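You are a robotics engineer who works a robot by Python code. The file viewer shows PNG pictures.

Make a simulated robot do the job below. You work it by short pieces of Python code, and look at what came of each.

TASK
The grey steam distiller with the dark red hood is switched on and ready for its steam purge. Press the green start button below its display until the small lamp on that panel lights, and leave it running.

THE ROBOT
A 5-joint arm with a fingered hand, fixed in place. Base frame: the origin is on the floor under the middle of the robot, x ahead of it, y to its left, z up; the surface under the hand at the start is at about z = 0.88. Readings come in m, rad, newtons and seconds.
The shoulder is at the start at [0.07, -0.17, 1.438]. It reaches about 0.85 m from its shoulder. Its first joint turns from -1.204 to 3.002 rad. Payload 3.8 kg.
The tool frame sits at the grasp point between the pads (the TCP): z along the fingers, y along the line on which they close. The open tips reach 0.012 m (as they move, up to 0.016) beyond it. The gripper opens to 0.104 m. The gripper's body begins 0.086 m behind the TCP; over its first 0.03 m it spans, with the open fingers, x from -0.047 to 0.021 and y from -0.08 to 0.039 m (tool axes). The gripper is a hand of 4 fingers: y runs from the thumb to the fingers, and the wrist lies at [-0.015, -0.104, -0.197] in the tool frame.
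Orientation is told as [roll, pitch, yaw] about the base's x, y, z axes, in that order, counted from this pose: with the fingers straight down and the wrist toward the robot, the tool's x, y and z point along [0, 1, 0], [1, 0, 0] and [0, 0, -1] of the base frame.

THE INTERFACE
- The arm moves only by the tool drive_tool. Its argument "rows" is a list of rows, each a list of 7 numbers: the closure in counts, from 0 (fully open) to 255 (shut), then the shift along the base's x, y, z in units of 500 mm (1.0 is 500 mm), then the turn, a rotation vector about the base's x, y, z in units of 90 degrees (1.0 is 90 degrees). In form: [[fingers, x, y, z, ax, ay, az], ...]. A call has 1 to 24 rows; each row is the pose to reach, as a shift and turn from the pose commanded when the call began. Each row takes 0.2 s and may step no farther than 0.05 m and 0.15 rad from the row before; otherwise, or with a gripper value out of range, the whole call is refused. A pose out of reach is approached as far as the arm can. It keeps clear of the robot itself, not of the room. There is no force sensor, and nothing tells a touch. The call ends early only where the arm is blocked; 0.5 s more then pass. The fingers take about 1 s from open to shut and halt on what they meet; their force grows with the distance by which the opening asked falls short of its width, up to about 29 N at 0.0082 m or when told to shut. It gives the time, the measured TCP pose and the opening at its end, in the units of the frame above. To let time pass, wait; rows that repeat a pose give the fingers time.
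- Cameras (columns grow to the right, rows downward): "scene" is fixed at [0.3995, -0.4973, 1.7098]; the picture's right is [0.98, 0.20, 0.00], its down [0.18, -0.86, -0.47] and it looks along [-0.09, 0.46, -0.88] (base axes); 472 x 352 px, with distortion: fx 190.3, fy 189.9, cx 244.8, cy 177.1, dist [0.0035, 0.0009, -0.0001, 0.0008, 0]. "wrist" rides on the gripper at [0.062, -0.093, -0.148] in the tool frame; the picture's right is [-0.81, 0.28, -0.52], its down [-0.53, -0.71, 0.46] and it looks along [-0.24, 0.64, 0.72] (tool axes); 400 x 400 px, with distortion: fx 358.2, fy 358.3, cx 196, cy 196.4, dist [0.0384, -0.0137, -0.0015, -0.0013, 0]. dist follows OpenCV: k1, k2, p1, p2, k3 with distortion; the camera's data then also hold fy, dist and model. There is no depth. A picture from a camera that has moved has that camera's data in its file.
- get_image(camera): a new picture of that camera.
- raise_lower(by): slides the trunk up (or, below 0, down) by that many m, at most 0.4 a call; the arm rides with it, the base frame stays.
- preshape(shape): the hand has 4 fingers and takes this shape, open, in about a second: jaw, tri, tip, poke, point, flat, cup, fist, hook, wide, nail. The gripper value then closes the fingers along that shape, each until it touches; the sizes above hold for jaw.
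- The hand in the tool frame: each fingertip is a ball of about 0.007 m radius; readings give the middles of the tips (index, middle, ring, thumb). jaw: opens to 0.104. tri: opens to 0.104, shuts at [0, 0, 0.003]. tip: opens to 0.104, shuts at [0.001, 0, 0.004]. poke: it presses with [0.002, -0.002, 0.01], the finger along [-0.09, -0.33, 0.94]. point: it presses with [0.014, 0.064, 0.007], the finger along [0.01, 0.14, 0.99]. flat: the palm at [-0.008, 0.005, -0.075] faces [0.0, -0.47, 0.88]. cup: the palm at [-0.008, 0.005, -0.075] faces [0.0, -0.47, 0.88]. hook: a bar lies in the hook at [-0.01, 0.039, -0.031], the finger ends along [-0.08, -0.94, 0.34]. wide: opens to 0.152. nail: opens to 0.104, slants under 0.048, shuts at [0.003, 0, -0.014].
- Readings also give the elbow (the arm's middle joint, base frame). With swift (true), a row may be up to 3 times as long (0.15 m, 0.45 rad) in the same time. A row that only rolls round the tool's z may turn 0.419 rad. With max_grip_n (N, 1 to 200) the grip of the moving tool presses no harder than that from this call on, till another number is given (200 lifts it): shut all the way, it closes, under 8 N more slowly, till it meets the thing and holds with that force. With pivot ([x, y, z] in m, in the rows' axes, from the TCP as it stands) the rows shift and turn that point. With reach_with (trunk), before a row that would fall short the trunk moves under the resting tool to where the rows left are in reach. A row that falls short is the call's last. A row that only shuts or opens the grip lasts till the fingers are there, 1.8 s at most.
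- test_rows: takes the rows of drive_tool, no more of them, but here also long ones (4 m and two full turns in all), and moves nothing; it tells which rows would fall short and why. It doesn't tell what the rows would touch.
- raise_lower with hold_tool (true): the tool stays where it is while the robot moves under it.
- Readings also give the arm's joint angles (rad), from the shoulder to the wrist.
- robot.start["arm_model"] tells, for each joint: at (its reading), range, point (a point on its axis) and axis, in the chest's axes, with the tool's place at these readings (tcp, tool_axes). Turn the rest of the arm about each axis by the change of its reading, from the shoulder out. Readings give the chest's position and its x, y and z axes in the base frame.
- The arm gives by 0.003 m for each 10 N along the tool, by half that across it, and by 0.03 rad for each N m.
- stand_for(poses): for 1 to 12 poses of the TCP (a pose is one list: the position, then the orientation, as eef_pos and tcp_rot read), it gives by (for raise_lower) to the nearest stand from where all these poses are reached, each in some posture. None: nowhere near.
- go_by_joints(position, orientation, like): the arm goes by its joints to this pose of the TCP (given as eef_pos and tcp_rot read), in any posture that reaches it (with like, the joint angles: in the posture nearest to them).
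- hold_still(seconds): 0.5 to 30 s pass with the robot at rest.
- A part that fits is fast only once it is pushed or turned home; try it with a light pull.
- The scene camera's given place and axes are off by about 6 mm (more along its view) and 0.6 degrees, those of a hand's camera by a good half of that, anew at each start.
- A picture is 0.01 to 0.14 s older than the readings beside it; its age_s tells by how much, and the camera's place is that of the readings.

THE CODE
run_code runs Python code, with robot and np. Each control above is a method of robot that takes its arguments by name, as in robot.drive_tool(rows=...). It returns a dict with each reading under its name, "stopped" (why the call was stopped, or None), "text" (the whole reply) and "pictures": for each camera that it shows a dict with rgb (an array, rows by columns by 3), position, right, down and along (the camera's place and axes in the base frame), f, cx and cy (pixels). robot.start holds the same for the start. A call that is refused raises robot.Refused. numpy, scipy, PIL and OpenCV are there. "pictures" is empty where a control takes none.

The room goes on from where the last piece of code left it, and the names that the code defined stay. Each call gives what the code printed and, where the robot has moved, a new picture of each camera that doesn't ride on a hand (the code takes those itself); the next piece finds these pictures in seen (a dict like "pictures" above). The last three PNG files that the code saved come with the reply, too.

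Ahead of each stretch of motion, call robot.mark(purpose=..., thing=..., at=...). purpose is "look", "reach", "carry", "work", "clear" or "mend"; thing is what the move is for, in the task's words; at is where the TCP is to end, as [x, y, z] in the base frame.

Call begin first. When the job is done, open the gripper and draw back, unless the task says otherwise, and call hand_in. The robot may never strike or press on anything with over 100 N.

Request:
begin()

```text
The code runs in /workdir/runs/start0.
t: 0.0
eef_pos: [0.6347, -0.1511, 1.3194]
tcp_rot: [0.005, -0.001, 0.003]
finger_gap: 0.1034
shape: jaw
fingertips: [[0.0055, 0.0572, 0.0031], [-0.0111, 0.0585, 0.004], [-0.0275, 0.0587, -0.0002], [-0.0001, -0.0596, 0.0025]]
joint angles: [1.0, -0.007, 0.0, 1.655, 0.0, -2.011, 0.003]
elbow: [0.3701, -0.1656, 1.2818]
trunk travel left (down, up): [-0.89, 0.05]
chest position: [-0.0002, 0.0001, 1.4383]
chest axes: [[1.0, 0.0, -0.0001], [0.0, 1.0, 0.0001], [0.0001, -0.0001, 1.0]]
at 0 s; pictures: scene
```

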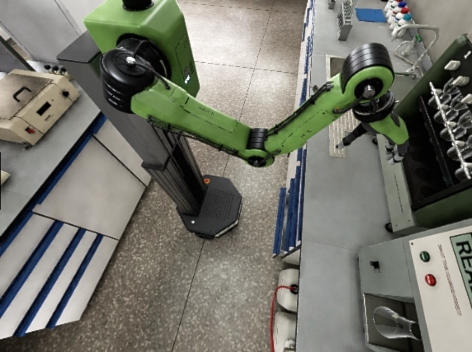

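```python
from PIL import Image
import cv2
s=robot.start
print({k:v for k,v in s.items() if k not in('pictures',)})
p=s['pictures']['scene']
print({k:v for k,v in p.items() if k!='rgb'})
Image.fromarray(p['rgb']).resize((1416,1056),Image.LANCZOS).save('scene.png')
w=robot.get_image(camera='wrist')
print(w['text'])
pw=w['pictures']['wrist']
print({k:v for k,v in pw.items() if k!='rgb'})
Image.fromarray(pw['rgb']).resize((1000,1000),Image.LANCZOS).save('wrist.png')
Image.fromarray(p['rgb'][210:352,330:472]).resize((1136,1136),Image.LANCZOS).save('crop.png')
```

```text
{'stopped': None, 'text': 't: 0.0\neef_pos: [0.6347, -0.1511, 1.3194]\ntcp_rot: [0.005, -0.001, 0.003]\nfinger_gap: 0.1034\nshape: jaw\nfingertips: [[0.0055, 0.0572, 0.0031], [-0.0111, 0.0585, 0.004], [-0.0275, 0.0587, -0.0002], [-0.0001, -0.0596, 0.0025]]\njoint angles: [1.0, -0.007, 0.0, 1.655, 0.0, -2.011, 0.003]\nelbow: [0.3701, -0.1656, 1.2818]\ntrunk travel left (down, up): [-0.89, 0.05]\nchest position: [-0.0002, 0.0001, 1.4383]\nchest axes: [[1.0, 0.0, -0.0001], [0.0, 1.0, 0.0001], [0.0001, -0.0001, 1.0]]', 't': 0.0, 'eef_pos': [0.6347, -0.1511, 1.3194], 'tcp_rot': [0.005, -0.001, 0.003], 'finger_gap': 0.1034, 'shape': 'jaw', 'fingertips': [[0.0055, 0.0572, 0.0031], [-0.0111, 0.0585, 0.004], [-0.0275, 0.0587, -0.0002], [-0.0001, -0.0596, 0.0025]], 'joint angles': [1.0, -0.007, 0.0, 1.655, 0.0, -2.011, 0.003], 'elbow': [0.3701, -0.1656, 1.2818], 'trunk travel left (down, up)': [-0.89, 0.05], 'chest position': [-0.0002, 0.0001, 1.4383], 'chest axes': [[1.0, 0.0, -0.0001], [0.0, 1.0, 0.0001], [0.0001, -0.0001, 1.0]], 'arm_model': {'at': [1.00042, -0.0075, 0.0, 1.65527, 0.0, -2.0101, 0.00297], 'range': [[-1.15192, 2.96706], [-0.40143, 2.56563], [0.0, 0.0], [0.03491, 2.51327], [0.0, 0.0], [-2.00713, 2.00713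], [-3.00197, 3.00197]], 'point': [[0.0699, -0.1002, 0.0001], [0.0699, -0.1694, 0.0001], [0.1556, -0.1686, -0.0549], [0.3717, -0.1668, -0.1582], [0.4402, -0.1667, -0.0919], [0.5302, -0.1668, 0.0786], [0.5633, -0.1664, 0.0347]], 'axis': [[0.0, -1.0, 0.0001], [-0.5398, -0.0001, -0.8418], [0.0, 0.0, 0.0], [0.0064, -1.0, -0.004], [0.0, 0.0, 0.0], [0.0064, -1.0, -0.004], [0.6018, 0.007, -0.7986]], 'slides': [False, False, False, False, False, False, False], 'tcp': [0.6346, -0.1502, -0.1185], 'tool_axes': [[-0.004, 1.0, 0.0057], [1.0, 0.004, 0.0001], [0.0, 0.0057, -1.0]]}}
{'position': array([ 0.3995, -0.4973,  1.7098]), 'right': array([0.9793, 0.2022, 0.    ]), 'down': array([ 0.1786, -0.8647, -0.4694]), 'along': array([-0.0949,  0.4597, -0.883 ]), 'f': 190.3, 'cx': 244.8, 'cy': 177.1, 'fy': 189.9, 'dist': array([ 0.0035,  0.0009, -0.0001,  0.0008,  0.    ]), 'model': 'radial', 'age_s': 0.053}
taken
{'position': array([ 0.5414, -0.0892,  1.468 ]), 'right': array([ 0.2778, -0.8125,  0.5126]), 'down': array([-0.7121, -0.5323, -0.4578]), 'along': array([ 0.6448, -0.2378, -0.7264]), 'f': 358.2, 'cx': 196.0, 'cy': 196.4, 'fy': 358.3, 'dist': array([ 0.0384, -0.0137, -0.0015, -0.0013,  0.    ]), 'model': 'radial', 'age_s': 0.042}
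at 0 s; pictures: scene.png, wrist.png, crop.png
```

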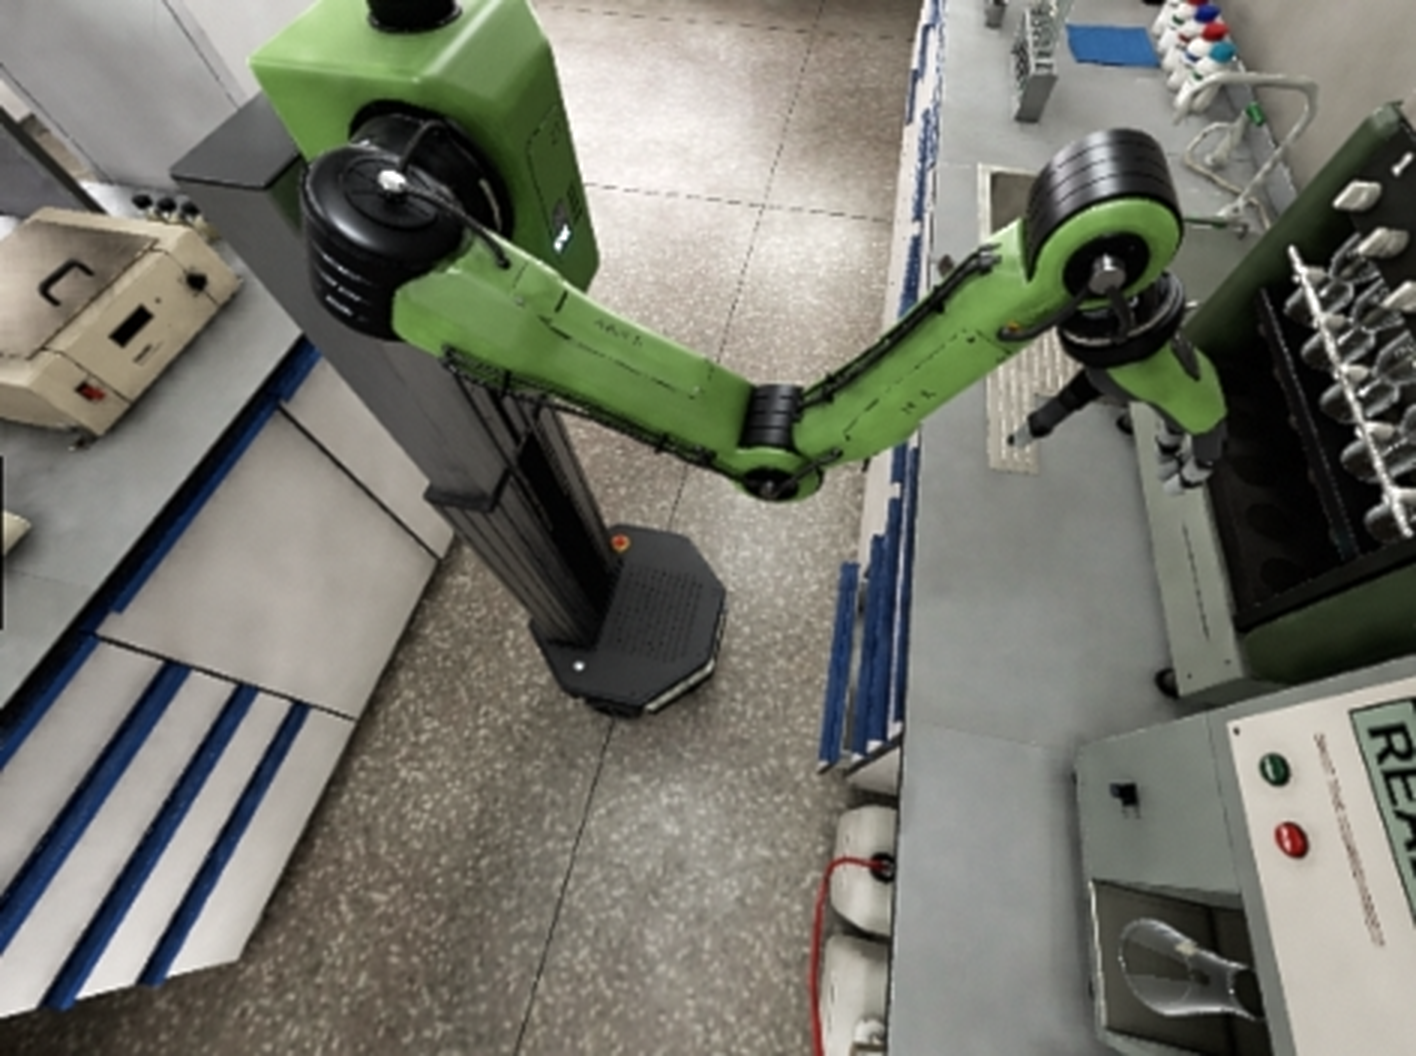

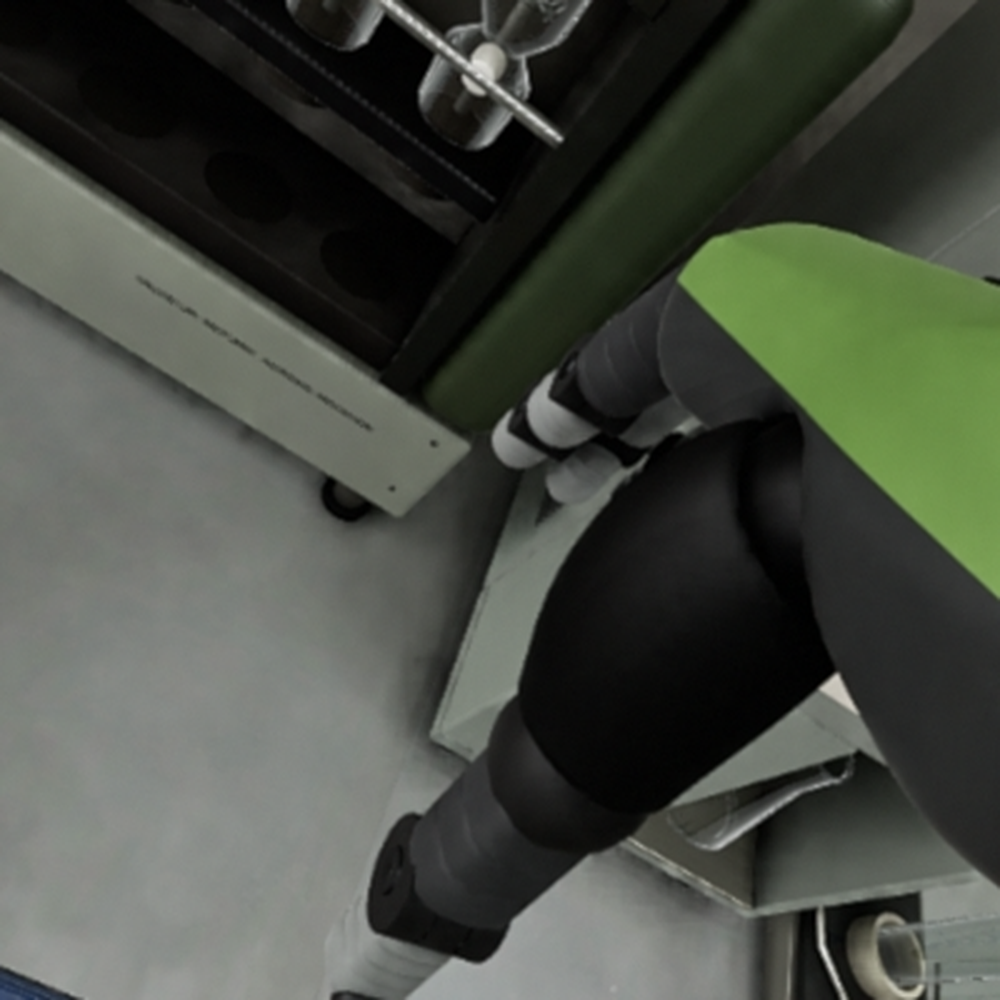

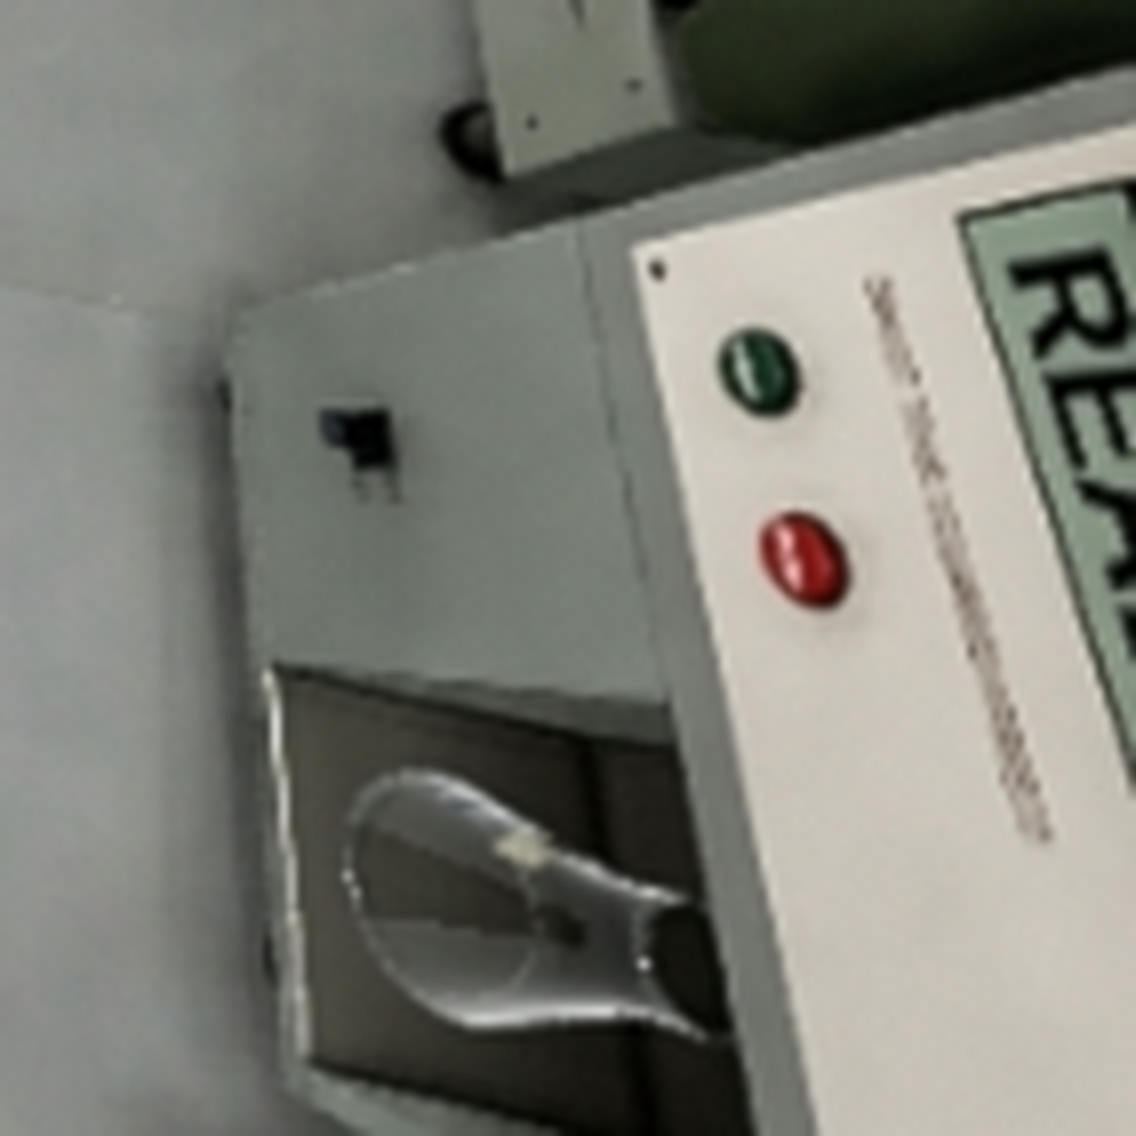

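```python
def ray(p,u,v):
    K=np.array([[p['f'],0,p['cx']],[0,p['fy'],p['cy']],[0,0,1]])
    n=cv2.undistortPoints(np.array([[[u,v]]],float),K,np.array(p['dist']))[0,0]
    d=np.array(p['right'])*n[0]+np.array(p['down'])*n[1]+np.array(p['along'])
    return np.array(p['position']),d/np.linalg.norm(d)
def proj(p,X):
    X=np.atleast_2d(X)-p['position']
    c=np.stack([X@p['right'],X@p['down'],X@p['along']],1)
    K=np.array([[p['f'],0,p['cx']],[0,p['fy'],p['cy']],[0,0,1]])
    return cv2.projectPoints(c,np.zeros(3),np.zeros(3),K,np.array(p['dist']))[0][:,0]
def onz(p,u,v,z):
    o,d=ray(p,u,v);return o+d*(z-o[2])/d[2]
def tri(*rs):
    A=np.zeros((3,3));b=np.zeros(3)
    for o,d in rs:
        M=np.eye(3)-np.outer(d,d);A+=M;b+=M@o
    X=np.linalg.solve(A,b)
    return X,[np.linalg.norm(np.cross(X-o,d)) for o,d in rs]
c=lambda a,b:(330+a/8-.5,210+b/8-.5)
ww=lambda a,b:(a/2.5-.5,b/2.5-.5)
np.set_printoptions(precision=4,suppress=True)
print('base L',onz(p,*c(228,320),.89),'base R',onz(p,*c(285,1085),.89))
print('green',ray(p,*c(760,372)),'red',ray(p,*c(805,560)))
print('corner',tri(ray(p,*c(228,320)),ray(pw,*ww(432,735))))
print('screw',tri(ray(p,*c(532,122)),ray(pw,*ww(392,489))))
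print('screw',tri(ray(p,*c(634,85)),ray(pw,*ww(434,443))))
print('panel corner',tri(ray(p,*c(632,245)),ray(pw,*ww(820,688))))
for z in np.arange(1.1,1.5,.05): print(z,onz(p,*c(760,372),z),onz(p,*c(805,560),z),onz(p,*c(580,220),z),onz(p,*c(752,1130),z))
im=pw['rgb'].astype(float)/255
Image.fromarray((im**0.6*255).astype('uint8')[160:400,160:400]).resize((1200,1200),Image.LANCZOS).save('wc.png')
```

```text
base L [ 0.827  -0.3036  0.89  ] base R [ 0.8276 -0.6073  0.89  ]
green (array([ 0.3995, -0.4973,  1.7098]), array([ 0.6266,  0.204 , -0.7521])) red (array([ 0.3995, -0.4973,  1.7098]), array([ 0.6354,  0.1288, -0.7613]))
corner (array([ 0.8258, -0.3038,  0.8905]), [np.float64(0.0008504763814359124), np.float64(0.0008504763814359806)])
screw (array([ 0.956 , -0.1874,  0.9418]), [np.float64(0.0004410354843953856), np.float64(0.00044103548439535705)])
screw (array([ 0.956 , -0.187 ,  1.0099]), [np.float64(0.0009124935878528356), np.float64(0.0009124935878526206)])
panel corner (array([ 0.7689, -0.3367,  1.2267]), [np.float64(0.002997997559303639), np.float64(0.0029979975593039114)])
1.1 [ 0.9076 -0.3319  1.1   ] [ 0.9085 -0.3941  1.1   ] [ 0.8528 -0.2877  1.1   ] [ 0.8546 -0.5606  1.1   ]
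1.1500000000000001 [ 0.8659 -0.3454  1.15  ] [ 0.8667 -0.4026  1.15  ] [ 0.8156 -0.3048  1.15  ] [ 0.8173 -0.5554  1.15  ]
1.2000000000000002 [ 0.8242 -0.359   1.2   ] [ 0.825 -0.411  1.2  ] [ 0.7784 -0.322   1.2   ] [ 0.78   -0.5502  1.2   ]
1.2500000000000002 [ 0.7826 -0.3726  1.25  ] [ 0.7833 -0.4195  1.25  ] [ 0.7413 -0.3392  1.25  ] [ 0.7427 -0.545   1.25  ]
1.3000000000000003 [ 0.7409 -0.3861  1.3   ] [ 0.7415 -0.428   1.3   ] [ 0.7041 -0.3564  1.3   ] [ 0.7053 -0.5398  1.3   ]
1.3500000000000003 [ 0.6993 -0.3997  1.35  ] [ 0.6998 -0.4364  1.35  ] [ 0.6669 -0.3736  1.35  ] [ 0.668  -0.5346  1.35  ]
1.4000000000000004 [ 0.6576 -0.4133  1.4   ] [ 0.6581 -0.4449  1.4   ] [ 0.6298 -0.3908  1.4   ] [ 0.6307 -0.5294  1.4   ]
1.4500000000000004 [ 0.616  -0.4268  1.45  ] [ 0.6163 -0.4533  1.45  ] [ 0.5926 -0.408   1.45  ] [ 0.5934 -0.5243  1.45  ]
at 0 s; pictures: wc.png
```

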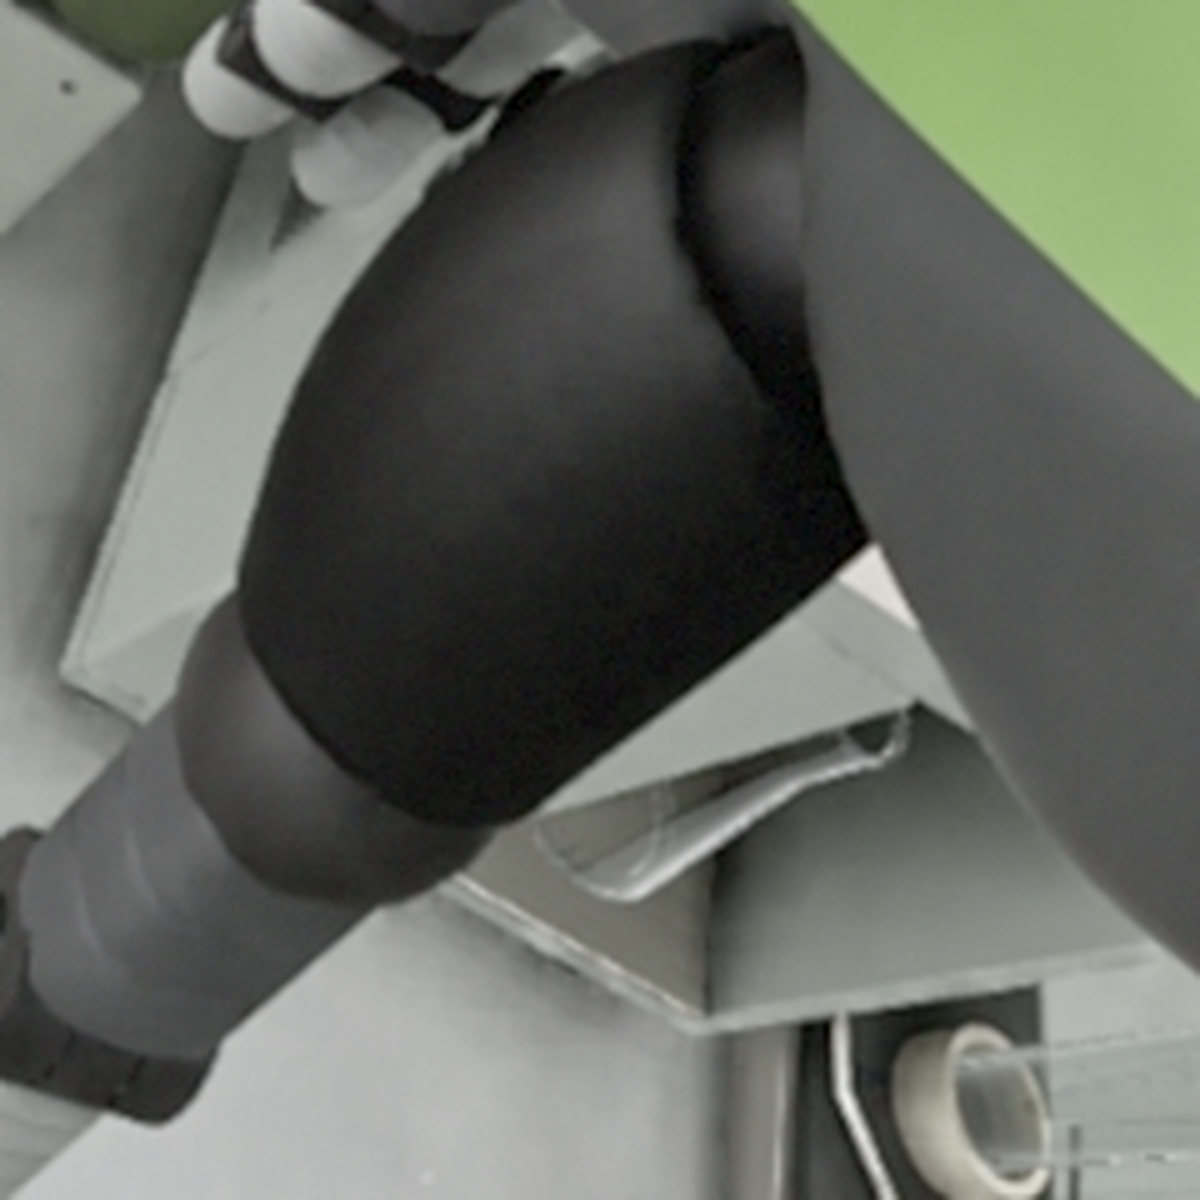

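```python
from scipy.spatial.transform import Rotation as Rot
from scipy.optimize import least_squares
am=s['arm_model']
q0=np.array(am['at']);PT=np.array(am['point']);AX=np.array(am['axis']);RG=np.array(am['range'])
T0=np.array(am['tcp']);RT0=np.array(am['tool_axes']).T
act=[0,1,3,5,6]
def fk(q,cz=1.4383,full=False):
    R=np.eye(3);t=np.zeros(3);pts={}
    for i in act:
        pts[i]=R@PT[i]+t+[0,0,cz]
        Ri=Rot.from_rotvec(AX[i]/np.linalg.norm(AX[i])*(q[i]-q0[i])).as_matrix()
        t=t+R@(PT[i]-Ri@PT[i]);R=R@Ri
    P=R@T0+t+[0,0,cz]
    return (P,R@RT0,pts) if full else (P,R@RT0)
Rb=np.array([[0,1,0],[1,0,0],[0,0,-1]]).T
def rpy(R): return Rot.from_matrix(R@Rb.T).as_euler('xyz')
def Rof(e): return Rot.from_euler('xyz',e).as_matrix()@Rb
print(fk(q0),Rof(s['tcp_rot']))
SH={'poke':(np.array([0.002,-0.002,0.01]),np.array([-0.09,-0.33,0.94])),'point':(np.array([0.014,0.064,0.007]),np.array([0.01,0.14,0.99]))}
def mk(x):
    q=np.zeros(7);q[act]=x;return q
def ik(tip,shape,cz,x0=[1,.3,.8,0,0],elbow_min=.55,wroll=.05):
    a,f=SH[shape]
    def res(x):
        P,R=fk(mk(x),cz)
        return np.r_[(P+R@a-tip)*300,R@f-[1,0,0],wroll*x[4]]
    lo=RG[act,0].copy();lo[2]=elbow_min
    r=least_squares(res,x0,bounds=(lo,RG[act,1]))
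    return mk(r.x)
B=np.array([0.822,-0.362,1.21])
for shape in SH:
  for cz in [1.4383,1.35,1.28,1.2,1.1]:
    for wr in [.05,1]:
      q=ik(B,shape,cz,wroll=wr);P,R,pts=fk(q,cz,True)
      print(shape,cz,q[act],'f',R@SH[shape][1],'err',np.linalg.norm(P+R@SH[shape][0]-B).round(4),'rpy',rpy(R),'wr',pts[5],'el',pts[3])
```

```text
(array([ 0.6346, -0.1502,  1.3198]), array([[-0.004 ,  1.    ,  0.    ],
       [ 1.    ,  0.004 ,  0.0057],
       [ 0.0057,  0.0001, -1.    ]])) [[-0.003  1.     0.001]
 [ 1.     0.003  0.005]
 [ 0.005  0.001 -1.   ]]
poke 1.4383 [0.8363 0.3113 0.55   0.5005 0.4662] f [ 0.8002 -0.0134 -0.6001] err 0.0 rpy [ 0.6728 -1.1906 -0.7165] wr [ 0.5937 -0.3521  1.1711] el [ 0.3297 -0.2733  1.2438]
poke 1.4383 [0.8328 0.2941 0.55   0.5529 0.1065] f [ 0.7818 -0.2893 -0.553 ] err 0.0 rpy [-0.3577 -1.2891  0.1645] wr [ 0.595  -0.3423  1.1672] el [ 0.3303 -0.2678  1.2418]
poke 1.35 [0.9033 0.3251 0.55   0.6729 0.4455] f [ 0.9154 -0.0348 -0.4019] err 0.0 rpy [ 1.2096 -1.3831 -1.2198] wr [ 0.6084 -0.36    1.12  ] el [ 0.341  -0.2778  1.1743]
poke 1.35 [0.9007 0.3096 0.55   0.7163 0.1346] f [ 0.8947 -0.2717 -0.3556] err 0.0 rpy [-1.147  -1.4827  0.9782] wr [ 0.61   -0.3512  1.1168] el [ 0.3418 -0.2728  1.1725]
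poke 1.28 [0.9776 0.3323 0.55   0.7395 0.4551] f [ 0.9624 -0.0277 -0.2714] err 0.0 rpy [ 1.9938 -1.3939 -1.9796] wr [ 0.6228 -0.364   1.0915] el [ 0.3526 -0.2801  1.1253]
poke 1.28 [0.9751 0.317  0.55   0.7819 0.152 ] f [ 0.9394 -0.2583 -0.2267] err 0.0 rpy [-2.5723 -1.4504  2.4151] wr [ 0.6248 -0.3554  1.0884] el [ 0.3536 -0.2752  1.1237]
poke 1.2 [1.0786 0.3352 0.55   0.7586 0.4701] f [ 0.9883 -0.0159 -0.1541] err 0.0 rpy [ 2.445  -1.3186 -2.4099] wr [ 0.6385 -0.3656  1.0684] el [ 0.3665 -0.281   1.0748]
poke 1.2 [1.0761 0.3201 0.55   0.8014 0.1674] f [ 0.9629 -0.2466 -0.1128] err 0.0 rpy [-2.9512 -1.3466  2.8007] wr [ 0.6408 -0.3571  1.0656] el [ 0.3677 -0.2762  1.0732]
poke 1.1 [1.224  0.3302 0.55   0.702  0.4835] f [ 0.9984 -0.0058 -0.0617] err 0.0 rpy [ 2.5709 -1.2285 -2.5231] wr [ 0.6525 -0.3628  1.0519] el [ 0.3821 -0.2794  1.0189]
poke 1.1 [1.2214 0.3154 0.55   0.7462 0.1789] f [ 0.971  -0.2387 -0.028 ] err 0.0 rpy [-3.1304 -1.2615  2.9801] wr [ 0.6551 -0.3544  1.0494] el [ 0.3834 -0.2746  1.0175]
point 1.4383 [0.7497 0.2979 0.55   0.4927 0.6755] f [ 0.9744  0.0732 -0.212 ] err 0.0 rpy [ 0.9    -0.9974 -0.8523] wr [ 0.5702 -0.3445  1.125 ] el [ 0.3128 -0.269   1.2211]
point 1.4383 [0.7516 0.3157 0.55   0.5408 0.0689] f [ 0.9533 -0.2171 -0.2094] err 0.0 rpy [-0.4442 -1.1838  0.2161] wr [ 0.5686 -0.3546  1.1283] el [ 0.312  -0.2748  1.2229]
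point 1.35 [0.8272 0.3182 0.55   0.6253 0.4997] f [ 0.999   0.0019 -0.0415] err 0.0 rpy [ 0.9173 -1.2713 -0.9136] wr [ 0.5903 -0.356   1.0789] el [ 0.3274 -0.2756  1.1537]
point 1.35 [0.8284 0.3297 0.55   0.661  0.0896] f [ 0.9805 -0.1952 -0.0179] err 0.0 rpy [-0.7394 -1.3596  0.5242] wr [ 0.589  -0.3626  1.081 ] el [ 0.3267 -0.2793  1.1548]
point 1.28 [0.8079 0.3463 0.7938 0.4458 0.5046] f [ 0.9999 -0.0027  0.0005] err 0.0 rpy [ 0.9776 -1.3204 -0.9756] wr [ 0.596  -0.3592  1.0691] el [ 0.3213 -0.2846  1.0809]
point 1.28 [0.8181 0.3564 0.7697 0.5064 0.0984] f [ 0.9799 -0.1953  0.0382] err 0.0 rpy [-1.0071 -1.3848  0.7864] wr [ 0.596  -0.3661  1.0692] el [ 0.3224 -0.2878  1.0843]
point 1.2 [0.8343 0.3683 1.0244 0.1809 0.5556] f [ 0.9999 -0.003   0.0007] err 0.0 rpy [ 1.0558 -1.2879 -1.0514] wr [ 0.5961 -0.3538  1.0693] el [ 0.3245 -0.2916  1.0094]
point 1.2 [0.8485 0.3793 0.9791 0.2789 0.1084] f [ 0.976  -0.2109  0.0529] err 0.0 rpy [-1.0735 -1.3934  0.8355] wr [ 0.5981 -0.3627  1.0659] el [ 0.3262 -0.2951  1.0139]
point 1.1 [ 0.959   0.3643  1.1625 -0.1004  0.6174] f [ 0.9999 -0.0034  0.0008] err 0.0 rpy [ 1.1894 -1.2012 -1.1784] wr [ 0.5961 -0.3401  1.0706] el [ 0.3467 -0.2903  0.9422]
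point 1.1 [0.9683 0.3792 1.1082 0.0321 0.1201] f [ 0.9708 -0.2333  0.0547] err 0.0 rpy [-0.9197 -1.4324  0.663 ] wr [ 0.5999 -0.3517  1.0634] el [ 0.3466 -0.295   0.9458]
at 0 s; pictures: none, as the robot has not moved
```

```python
a,fd=SH['point']
def ik2(tip,pitch,q7,cz,x0):
    # fingertip at tip, finger's rise = pitch (rad), wrist roll = q7
    def res(x):
        P,R=fk(mk(np.r_[x,q7]),cz);f=R@fd/np.linalg.norm(fd)
        return np.r_[(P+R@a-tip)*100,np.arctan2(f[2],np.hypot(f[0],f[1])*np.sign(f[0]))-pitch]
    r=least_squares(res,np.clip(x0[act[:4]],RG[act[:4],0]+1e-4,RG[act[:4],1]-1e-4),bounds=(RG[act[:4],0],RG[act[:4],1]))
    return mk(np.r_[r.x,q7]),np.linalg.norm(r.fun)
def ik3(tip,q6,q7,cz,x0):
    def res(x):
        P,R=fk(mk(np.r_[x,q6,q7]),cz);return (P+R@a-tip)*100
    r=least_squares(res,x0[[0,1,3]]);return mk(np.r_[r.x,q6,q7])
cz=1.4383
pit=np.radians(-15);Q7=.35
qq=mk([.7,.3,.8,.3,Q7])
for x in [.826,.815,.79,.76,.73,.70]:
    qq,e=ik2(np.array([x,-.362,1.21]),pit,Q7,cz,qq);P,R,pts=fk(qq,cz,True)
    print(x,qq[act],round(e,5),R@fd,rpy(R),pts[5],pts[3])
qpre=qq
P0,R0=fk(q0);tip0=P0+R0@a;tip1=np.array([.70,-.362,1.21])
N=15;rows=[];qq=q0.copy();Pp,Rp=P0,R0
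Pc=np.array(s['eef_pos']);Rc=Rof(s['tcp_rot'])
def ease(t,k=.25):
    v=1/(1-k)
    return v*t*t/(2*k) if t<k else (1-v*(1-t)**2/(2*k) if t>1-k else v*(t-k/2))
for i in range(1,N+1):
    u=ease(i/N)
    qq=ik3(tip0+(tip1-tip0)*u,q0[5]+(qpre[5]-q0[5])*u,q0[6]+(Q7-q0[6])*u,cz,qq)
    P,R,pts=fk(qq,cz,True)
    rows.append([0,*((P-P0)/.5),*(Rot.from_matrix(R@R0.T).as_rotvec()/(np.pi/2))])
    print(i,qq[act],P,np.linalg.norm(P-Pp).round(3),Rot.from_matrix(R@Rp.T).magnitude().round(3),pts[5],pts[3]);Pp,Rp=P,R
rows=[[float(v) for v in r] for r in rows]
print(robot.test_rows(rows=rows)['text'])
```

```text
0.826 [0.7483 0.3082 0.5773 0.4659 0.35  ] 0.0 [ 0.9621 -0.0848 -0.2588] [ 0.2869 -1.1502 -0.3926] [ 0.5714 -0.3493  1.1328] [ 0.3118 -0.2723  1.2215]
0.815 [0.6803 0.3242 0.6976 0.4147 0.35  ] 0.0 [ 0.962  -0.086  -0.2588] [ 0.2245 -1.1573 -0.3297] [ 0.5602 -0.3528  1.1331] [ 0.2955 -0.2775  1.2069]
0.79 [0.5585 0.3614 0.898  0.3383 0.35  ] 0.0 [ 0.9618 -0.0882 -0.2588] [ 0.0889 -1.1666 -0.193 ] [ 0.5348 -0.3601  1.1341] [ 0.2634 -0.2894  1.1848]
0.76 [0.4378 0.4115 1.0767 0.2834 0.35  ] 0.0 [ 0.9617 -0.089  -0.2588] [-0.0805 -1.1676 -0.0201] [ 0.5043 -0.3694  1.1358] [ 0.2287 -0.3052  1.1692]
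0.73 [0.3295 0.4707 1.2179 0.2545 0.35  ] 0.0 [ 0.962  -0.0864 -0.2588] [-0.2618 -1.1555  0.1686] [ 0.4741 -0.3804  1.1385] [ 0.1959 -0.3233  1.1617]
0.7 [0.2277 0.5422 1.3317 0.2489 0.35  ] 0.0 [ 0.9627 -0.0782 -0.2588] [-0.4496 -1.1264  0.3703] [ 0.4444 -0.3941  1.1424] [ 0.1645 -0.3446  1.1618]
Traceback (most recent call last):
  File "code4", line 31, in <module>
    print(i,qq[act],P,np.linalg.norm(P-Pp).round(3),Rot.from_matrix(R@Rp.T).magnitude().round(3),pts[5],pts[3]);Pp,Rp=P,R
                                                    ^^^^^^^^^^^^^^^^^^^^^^^^^^^^^^^^^^^^^^^^^
AttributeError: 'float' object has no attribute 'round'
at 0 s; pictures: none, as the robot has not moved
```

```python
tip1=np.array([.72,-.362,1.21])
qpre,e=ik2(tip1,pit,Q7,cz,qpre)
N=15;rows=[];qq=q0.copy();Pp,Rp=P0,R0
for i in range(1,N+1):
    u=ease(i/N)
    qq=ik3(tip0+(tip1-tip0)*u,q0[5]+(qpre[5]-q0[5])*u,q0[6]+(Q7-q0[6])*u,cz,qq)
    P,R,pts=fk(qq,cz,True)
    rows.append([0,*((P-P0)/.5),*(Rot.from_matrix(R@R0.T).as_rotvec()/(np.pi/2))])
    print(i,qq[act],P,round(np.linalg.norm(P-Pp),3),round(Rot.from_matrix(R@Rp.T).magnitude(),3),pts[5],pts[3]);Pp,Rp=P,R
rows=[[float(v) for v in r] for r in rows]
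print(robot.test_rows(rows=rows)['text'])
```

```text
1 [ 0.9699 -0.0031  1.6958 -1.9833  0.0071] [ 0.6345 -0.1524  1.3162] 0.004 0.037 [ 0.5228 -0.1683  1.5093] [ 0.3667 -0.1683  1.271 ]
2 [ 0.89    0.0106  1.7892 -1.903   0.0194] [ 0.6349 -0.1592  1.3065] 0.012 0.096 [ 0.5053 -0.1726  1.4883] [ 0.3524 -0.1729  1.2478]
3 [ 0.7802  0.0355  1.8883 -1.769   0.04  ] [ 0.6365 -0.1708  1.2925] 0.018 0.127 [ 0.4852 -0.1793  1.4569] [ 0.3297 -0.1814  1.2181]
4 [ 0.6552  0.0747  1.9612 -1.5832  0.0685] [ 0.6398 -0.1876  1.2756] 0.024 0.139 [ 0.4676 -0.1887  1.4183] [ 0.2998 -0.1947  1.1881]
5 [ 0.5434  0.1238  1.9896 -1.3823  0.0994] [ 0.6441 -0.2068  1.2593] 0.026 0.124 [ 0.4562 -0.2004  1.3804] [ 0.2695 -0.2113  1.1654]
6 [ 0.4506  0.1798  1.9826 -1.1814  0.1302] [ 0.6487 -0.2272  1.2444] 0.026 0.109 [ 0.4496 -0.2147  1.3454] [ 0.2421 -0.2301  1.1506]
7 [ 0.3746  0.2415  1.9481 -0.9805  0.1611] [ 0.6537 -0.2486  1.2305] 0.026 0.1 [ 0.4462 -0.2322  1.3124] [ 0.2182 -0.2506  1.1425]
8 [ 0.315   0.3058  1.8903 -0.7796  0.1919] [ 0.6588 -0.2708  1.2175] 0.026 0.093 [ 0.4451 -0.2533  1.2813] [ 0.1985 -0.2716  1.1398]
9 [ 0.272   0.3677  1.8109 -0.5787  0.2228] [ 0.664  -0.2935  1.2051] 0.026 0.088 [ 0.4459 -0.2776  1.2519] [ 0.1836 -0.2914  1.1412]
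10 [ 0.2466  0.4214  1.7109 -0.3778  0.2536] [ 0.6694 -0.316   1.1931] 0.026 0.081 [ 0.4482 -0.3041  1.2239] [ 0.1743 -0.3082  1.1452]
11 [ 0.24    0.4615  1.59   -0.1769  0.2844] [ 0.675  -0.338   1.1813] 0.026 0.075 [ 0.4519 -0.3313  1.1967] [ 0.171  -0.3205  1.1502]
12 [0.2519 0.484  1.459  0.0089 0.313 ] [ 0.6802 -0.3574  1.1704] 0.023 0.066 [ 0.4566 -0.3558  1.1719] [ 0.1736 -0.3273  1.1548]
13 [0.2719 0.4916 1.3522 0.1428 0.3335] [ 0.6841 -0.3708  1.1625] 0.016 0.048 [ 0.4606 -0.3723  1.154 ] [ 0.1789 -0.3296  1.1581]
14 [0.2886 0.493  1.2828 0.2232 0.3459] [ 0.6864 -0.3786  1.1578] 0.009 0.029 [ 0.4632 -0.3816  1.1432] [ 0.1835 -0.33    1.1601]
15 [0.295  0.493  1.2587 0.25   0.35  ] [ 0.6872 -0.3812  1.1562] 0.003 0.01 [ 0.4642 -0.3846  1.1396] [ 0.1853 -0.33    1.1609]
every row is in reach
fingertips at the last pose, as now bent (base frame): [[0.714, -0.37, 1.207], [0.714, -0.387, 1.209], [0.709, -0.403, 1.213], [0.666, -0.387, 1.101]]
at 0 s; pictures: scene
```

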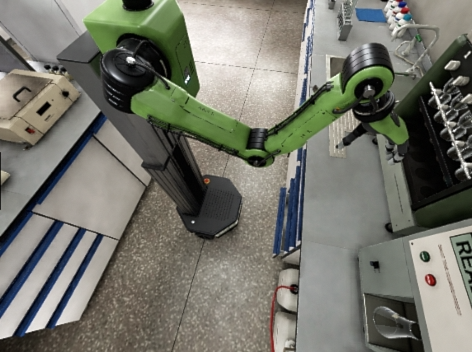

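```python
robot.mark(purpose='reach',thing='green start button',at=[0.687,-0.381,1.156])
r=robot.preshape(shape='point');print(r['text'])
r=robot.drive_tool(rows=rows);print(r['text'])
w=robot.get_image(camera='wrist');pw1=w['pictures']['wrist']
print({k:v for k,v in pw1.items() if k!='rgb'})
Image.fromarray(pw1['rgb']).resize((1200,1200),Image.LANCZOS).save('wrist.png')
ps1=robot.get_image(camera='scene')['pictures']['scene']
Image.fromarray(ps1['rgb'][210:352,330:472]).resize((1136,1136),Image.LANCZOS).save('crop.png')
```

```text
t: 1.6
eef_pos: [0.6346, -0.1511, 1.3195]
tcp_rot: [0.005, -0.001, 0.003]
finger_gap: 0.0001
shape: point
fingertips: [[0.0135, 0.0654, -0.0004], [-0.0101, -0.0081, -0.0527], [-0.0243, -0.0099, -0.0608], [0.0187, 0.0326, -0.0266]]
joint angles: [1.0, -0.007, 0.0, 1.656, 0.0, -2.011, 0.003]
elbow: [0.3701, -0.1656, 1.2818]
trunk travel left (down, up): [-0.89, 0.05]
chest position: [-0.0003, 0.0001, 1.4383]
chest axes: [[1.0, 0.0, 0.0], [0.0, 1.0, 0.0001], [0.0, -0.0001, 1.0]]
t: 5.1
eef_pos: [0.6875, -0.382, 1.1548]
tcp_rot: [-0.329, -1.145, 0.238]
finger_gap: 0.0961
shape: point
fingertips: [[0.0138, 0.062, 0.0006], [-0.0107, -0.0068, -0.0567], [-0.0251, -0.01, -0.0631], [0.0176, 0.0298, -0.0276]]
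joint angles: [0.293, 0.494, 0.0, 1.26, 0.0, 0.248, 0.349]
elbow: [0.1856, -0.3336, 1.1614]
joints allow a turn about the tool's z of: [0.0, 0.0]
trunk travel left (down, up): [-0.89, 0.05]
chest position: [-0.0003, -0.0, 1.4383]
chest axes: [[1.0, 0.0, 0.0], [0.0, 1.0, 0.0002], [0.0, -0.0002, 1.0]]
{'position': array([ 0.5174, -0.3138,  1.12  ]), 'right': array([-0.4133, -0.7179,  0.5601]), 'down': array([ 0.0967, -0.6462, -0.7571]), 'along': array([ 0.9054, -0.2587,  0.3365]), 'f': 358.2, 'cx': 196.0, 'cy': 196.4, 'fy': 358.3, 'dist': array([ 0.0384, -0.0137, -0.0015, -0.0013,  0.    ]), 'model': 'radial', 'age_s': 0.047}
at 5 s; pictures: scene, wrist.png, crop.png
```

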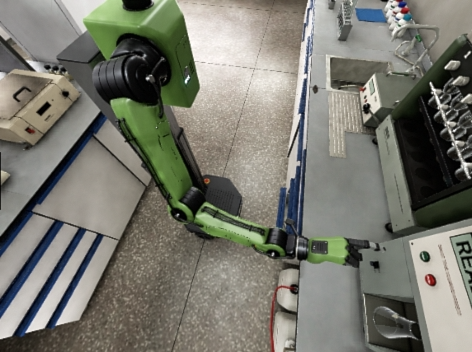

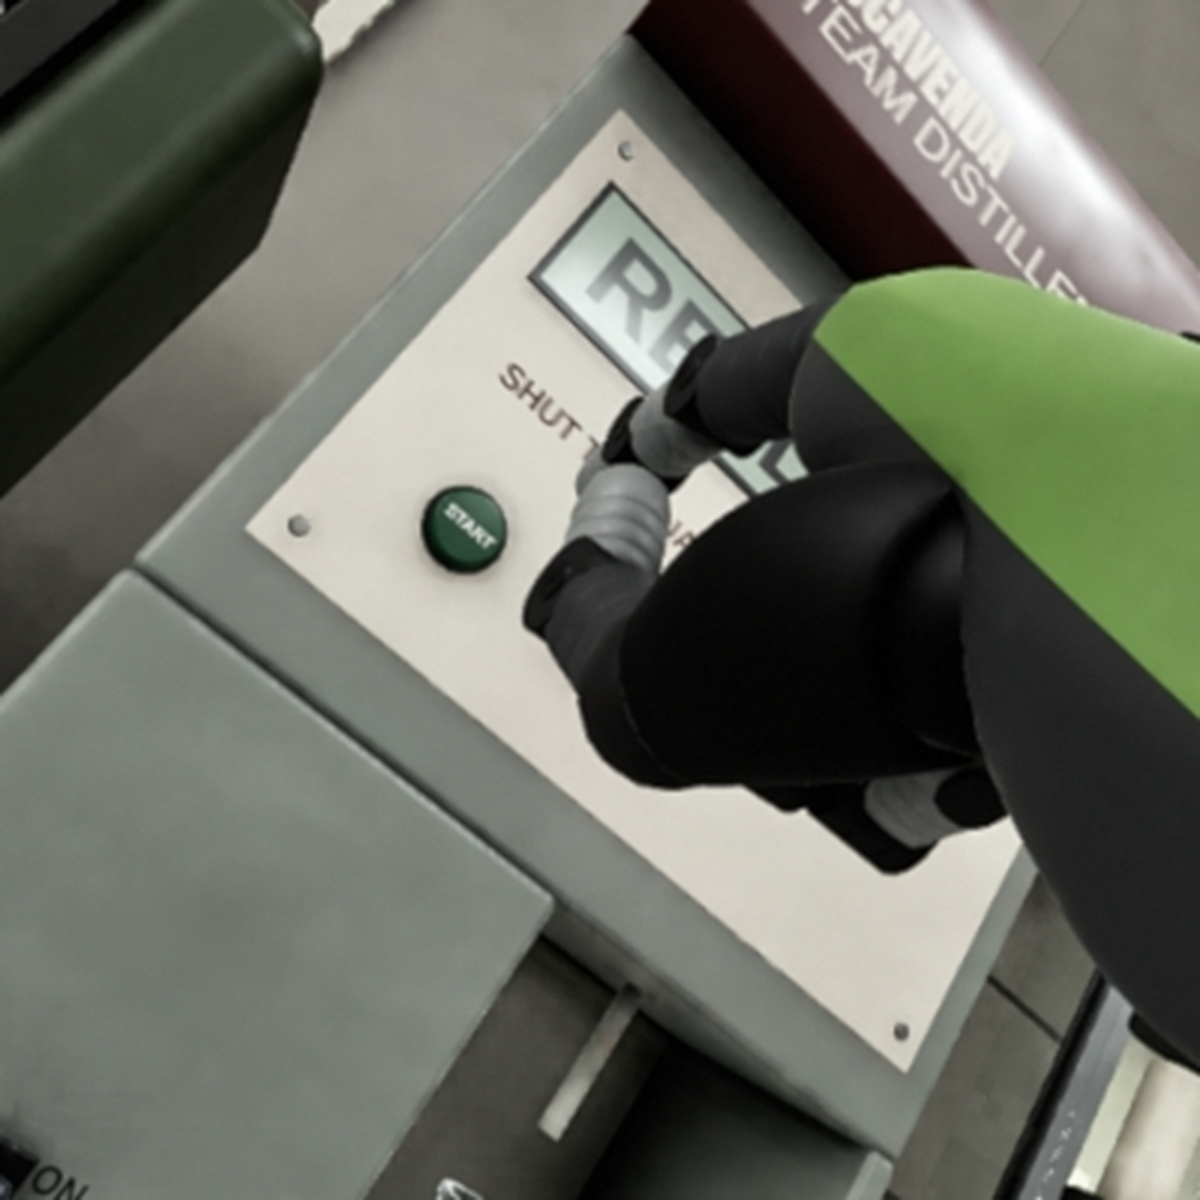

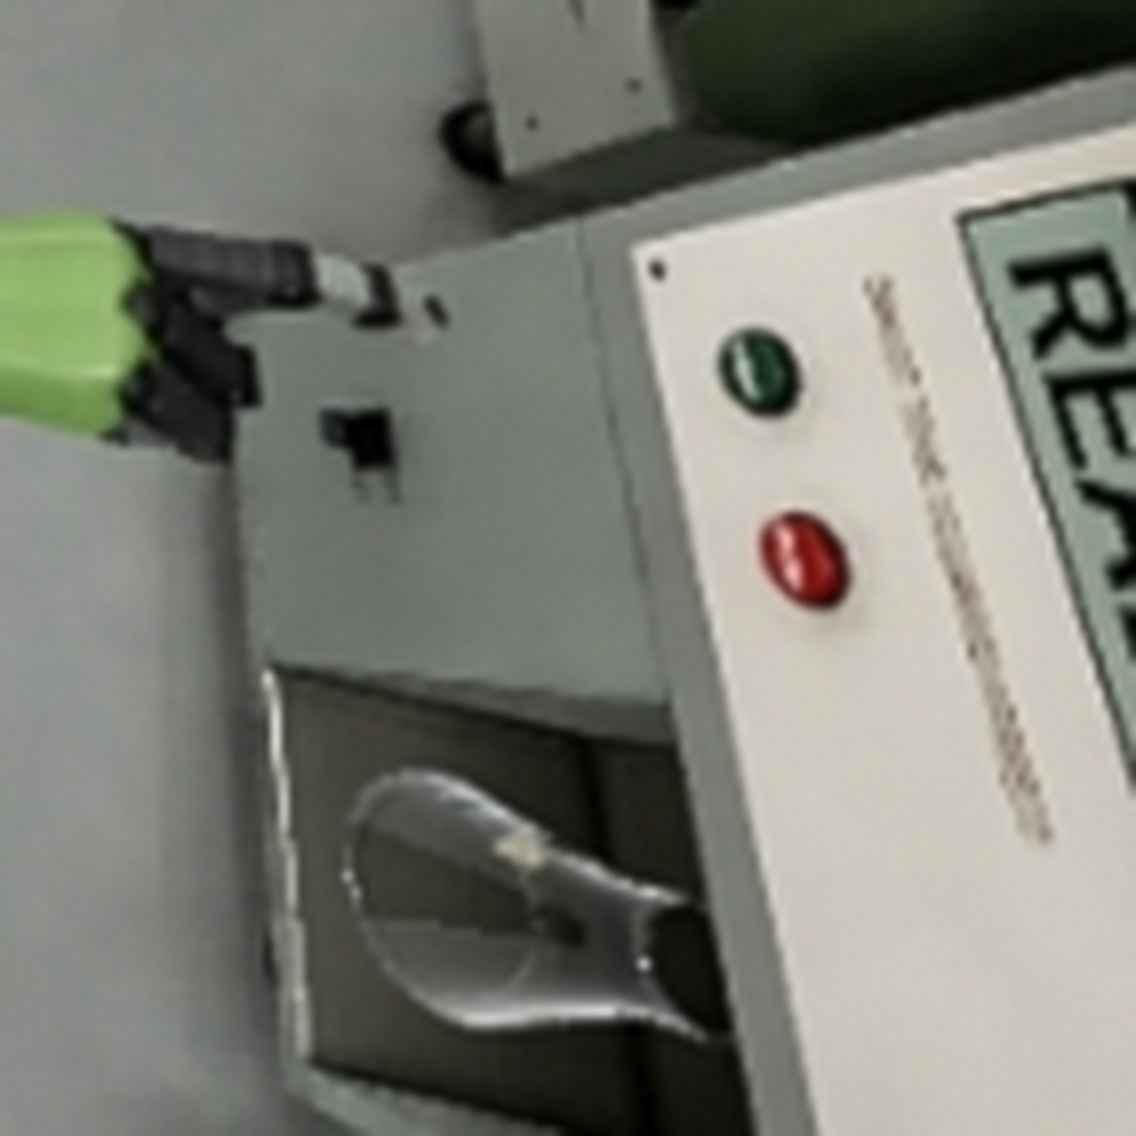

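```python
w3=lambda a,b:(a/3-.5,b/3-.5)
pairs={'green':((757,371),(467,527)),'screwBL':((657,269),(299,525)),'panelBL':((632,245),(246,527)),'dispBL':((956,215),(527,278)),'seamL':((580,220),(135,567)),'niche':((668,703),(553,905)),'S':((877,280),(507,370))}
X={}
for k,(A_,B_) in pairs.items():
    X[k],e=tri(ray(ps1,*c(*A_)),ray(pw1,*w3(*B_)));print(k,X[k],np.array(e))
def onx(p,u,v,x):
    o,d=ray(p,u,v);return o+d*(x-o[0])/d[0]
xp=X['panelBL'][0]
for k,B_ in {'BL':(246,527),'TL':(621,108),'BR':(907,1073),'sBL':(299,525),'sTL':(627,150),'sBR':(902,1031),'dBL':(527,278),'dTL':(611,181)}.items(): print(k,onx(pw1,*w3(*B_),xp))
def rect(p,x,y0=-.28,y1=-.66,z0=1.12,z1=1.45,res=3000):
    ys=np.arange(y0,y1,-1/res);zs=np.arange(z1,z0,-1/res)
    Y,Z=np.meshgrid(ys,zs);uv=proj(p,np.stack([np.full(Y.size,x),Y.ravel(),Z.ravel()],1)).reshape(*Y.shape,2).astype('float32')
    return cv2.remap(p['rgb'],uv[...,0],uv[...,1],cv2.INTER_CUBIC)
Image.fromarray(rect(pw1,xp)).save('r_w.png');Image.fromarray(rect(ps1,xp)).save('r_s.png')
Pn=np.array(r['eef_pos']);Rn=Rof(r['tcp_rot']);tipc=Pn+Rn@np.array(r['fingertips'][0])
print('tip',tipc,(proj(pw1,tipc)+.5)*3,(proj(ps1,tipc)+.5-[330,210])*8)
th=Pn+Rn@np.array(r['fingertips'][3]);print('thumb',th,(proj(pw1,th)+.5)*3)
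```

```text
green [ 0.8101 -0.36    1.2172] [0.0034 0.0034]
screwBL [ 0.811  -0.3249  1.1863] [0.0036 0.0036]
panelBL [ 0.8117 -0.3152  1.1769] [0.0037 0.0037]
dispBL [ 0.8103 -0.327   1.2889] [0.0036 0.0036]
seamL [ 0.8149 -0.3016  1.1516] [0.0036 0.0036]
niche [ 0.8177 -0.4507  1.1498] [0.0027 0.0027]
S [ 0.8102 -0.34    1.2622] [0.0035 0.0035]
BL [ 0.8117 -0.3116  1.1779]
TL [ 0.8117 -0.3111  1.3588]
BR [ 0.8117 -0.5833  1.1782]
sBL [ 0.8117 -0.3214  1.1875]
sTL [ 0.8117 -0.321   1.3495]
sBR [ 0.8117 -0.5739  1.1878]
dBL [ 0.8117 -0.3236  1.2909]
dTL [ 0.8117 -0.3235  1.3369]
tip [ 0.7138 -0.3624  1.2092] [[607.3267 507.0636]] [[402.7587 301.6034]]
thumb [ 0.6753 -0.3586  1.1904] [[627.6228 536.1832]]
at 5 s; pictures: r_w.png, r_s.png
```

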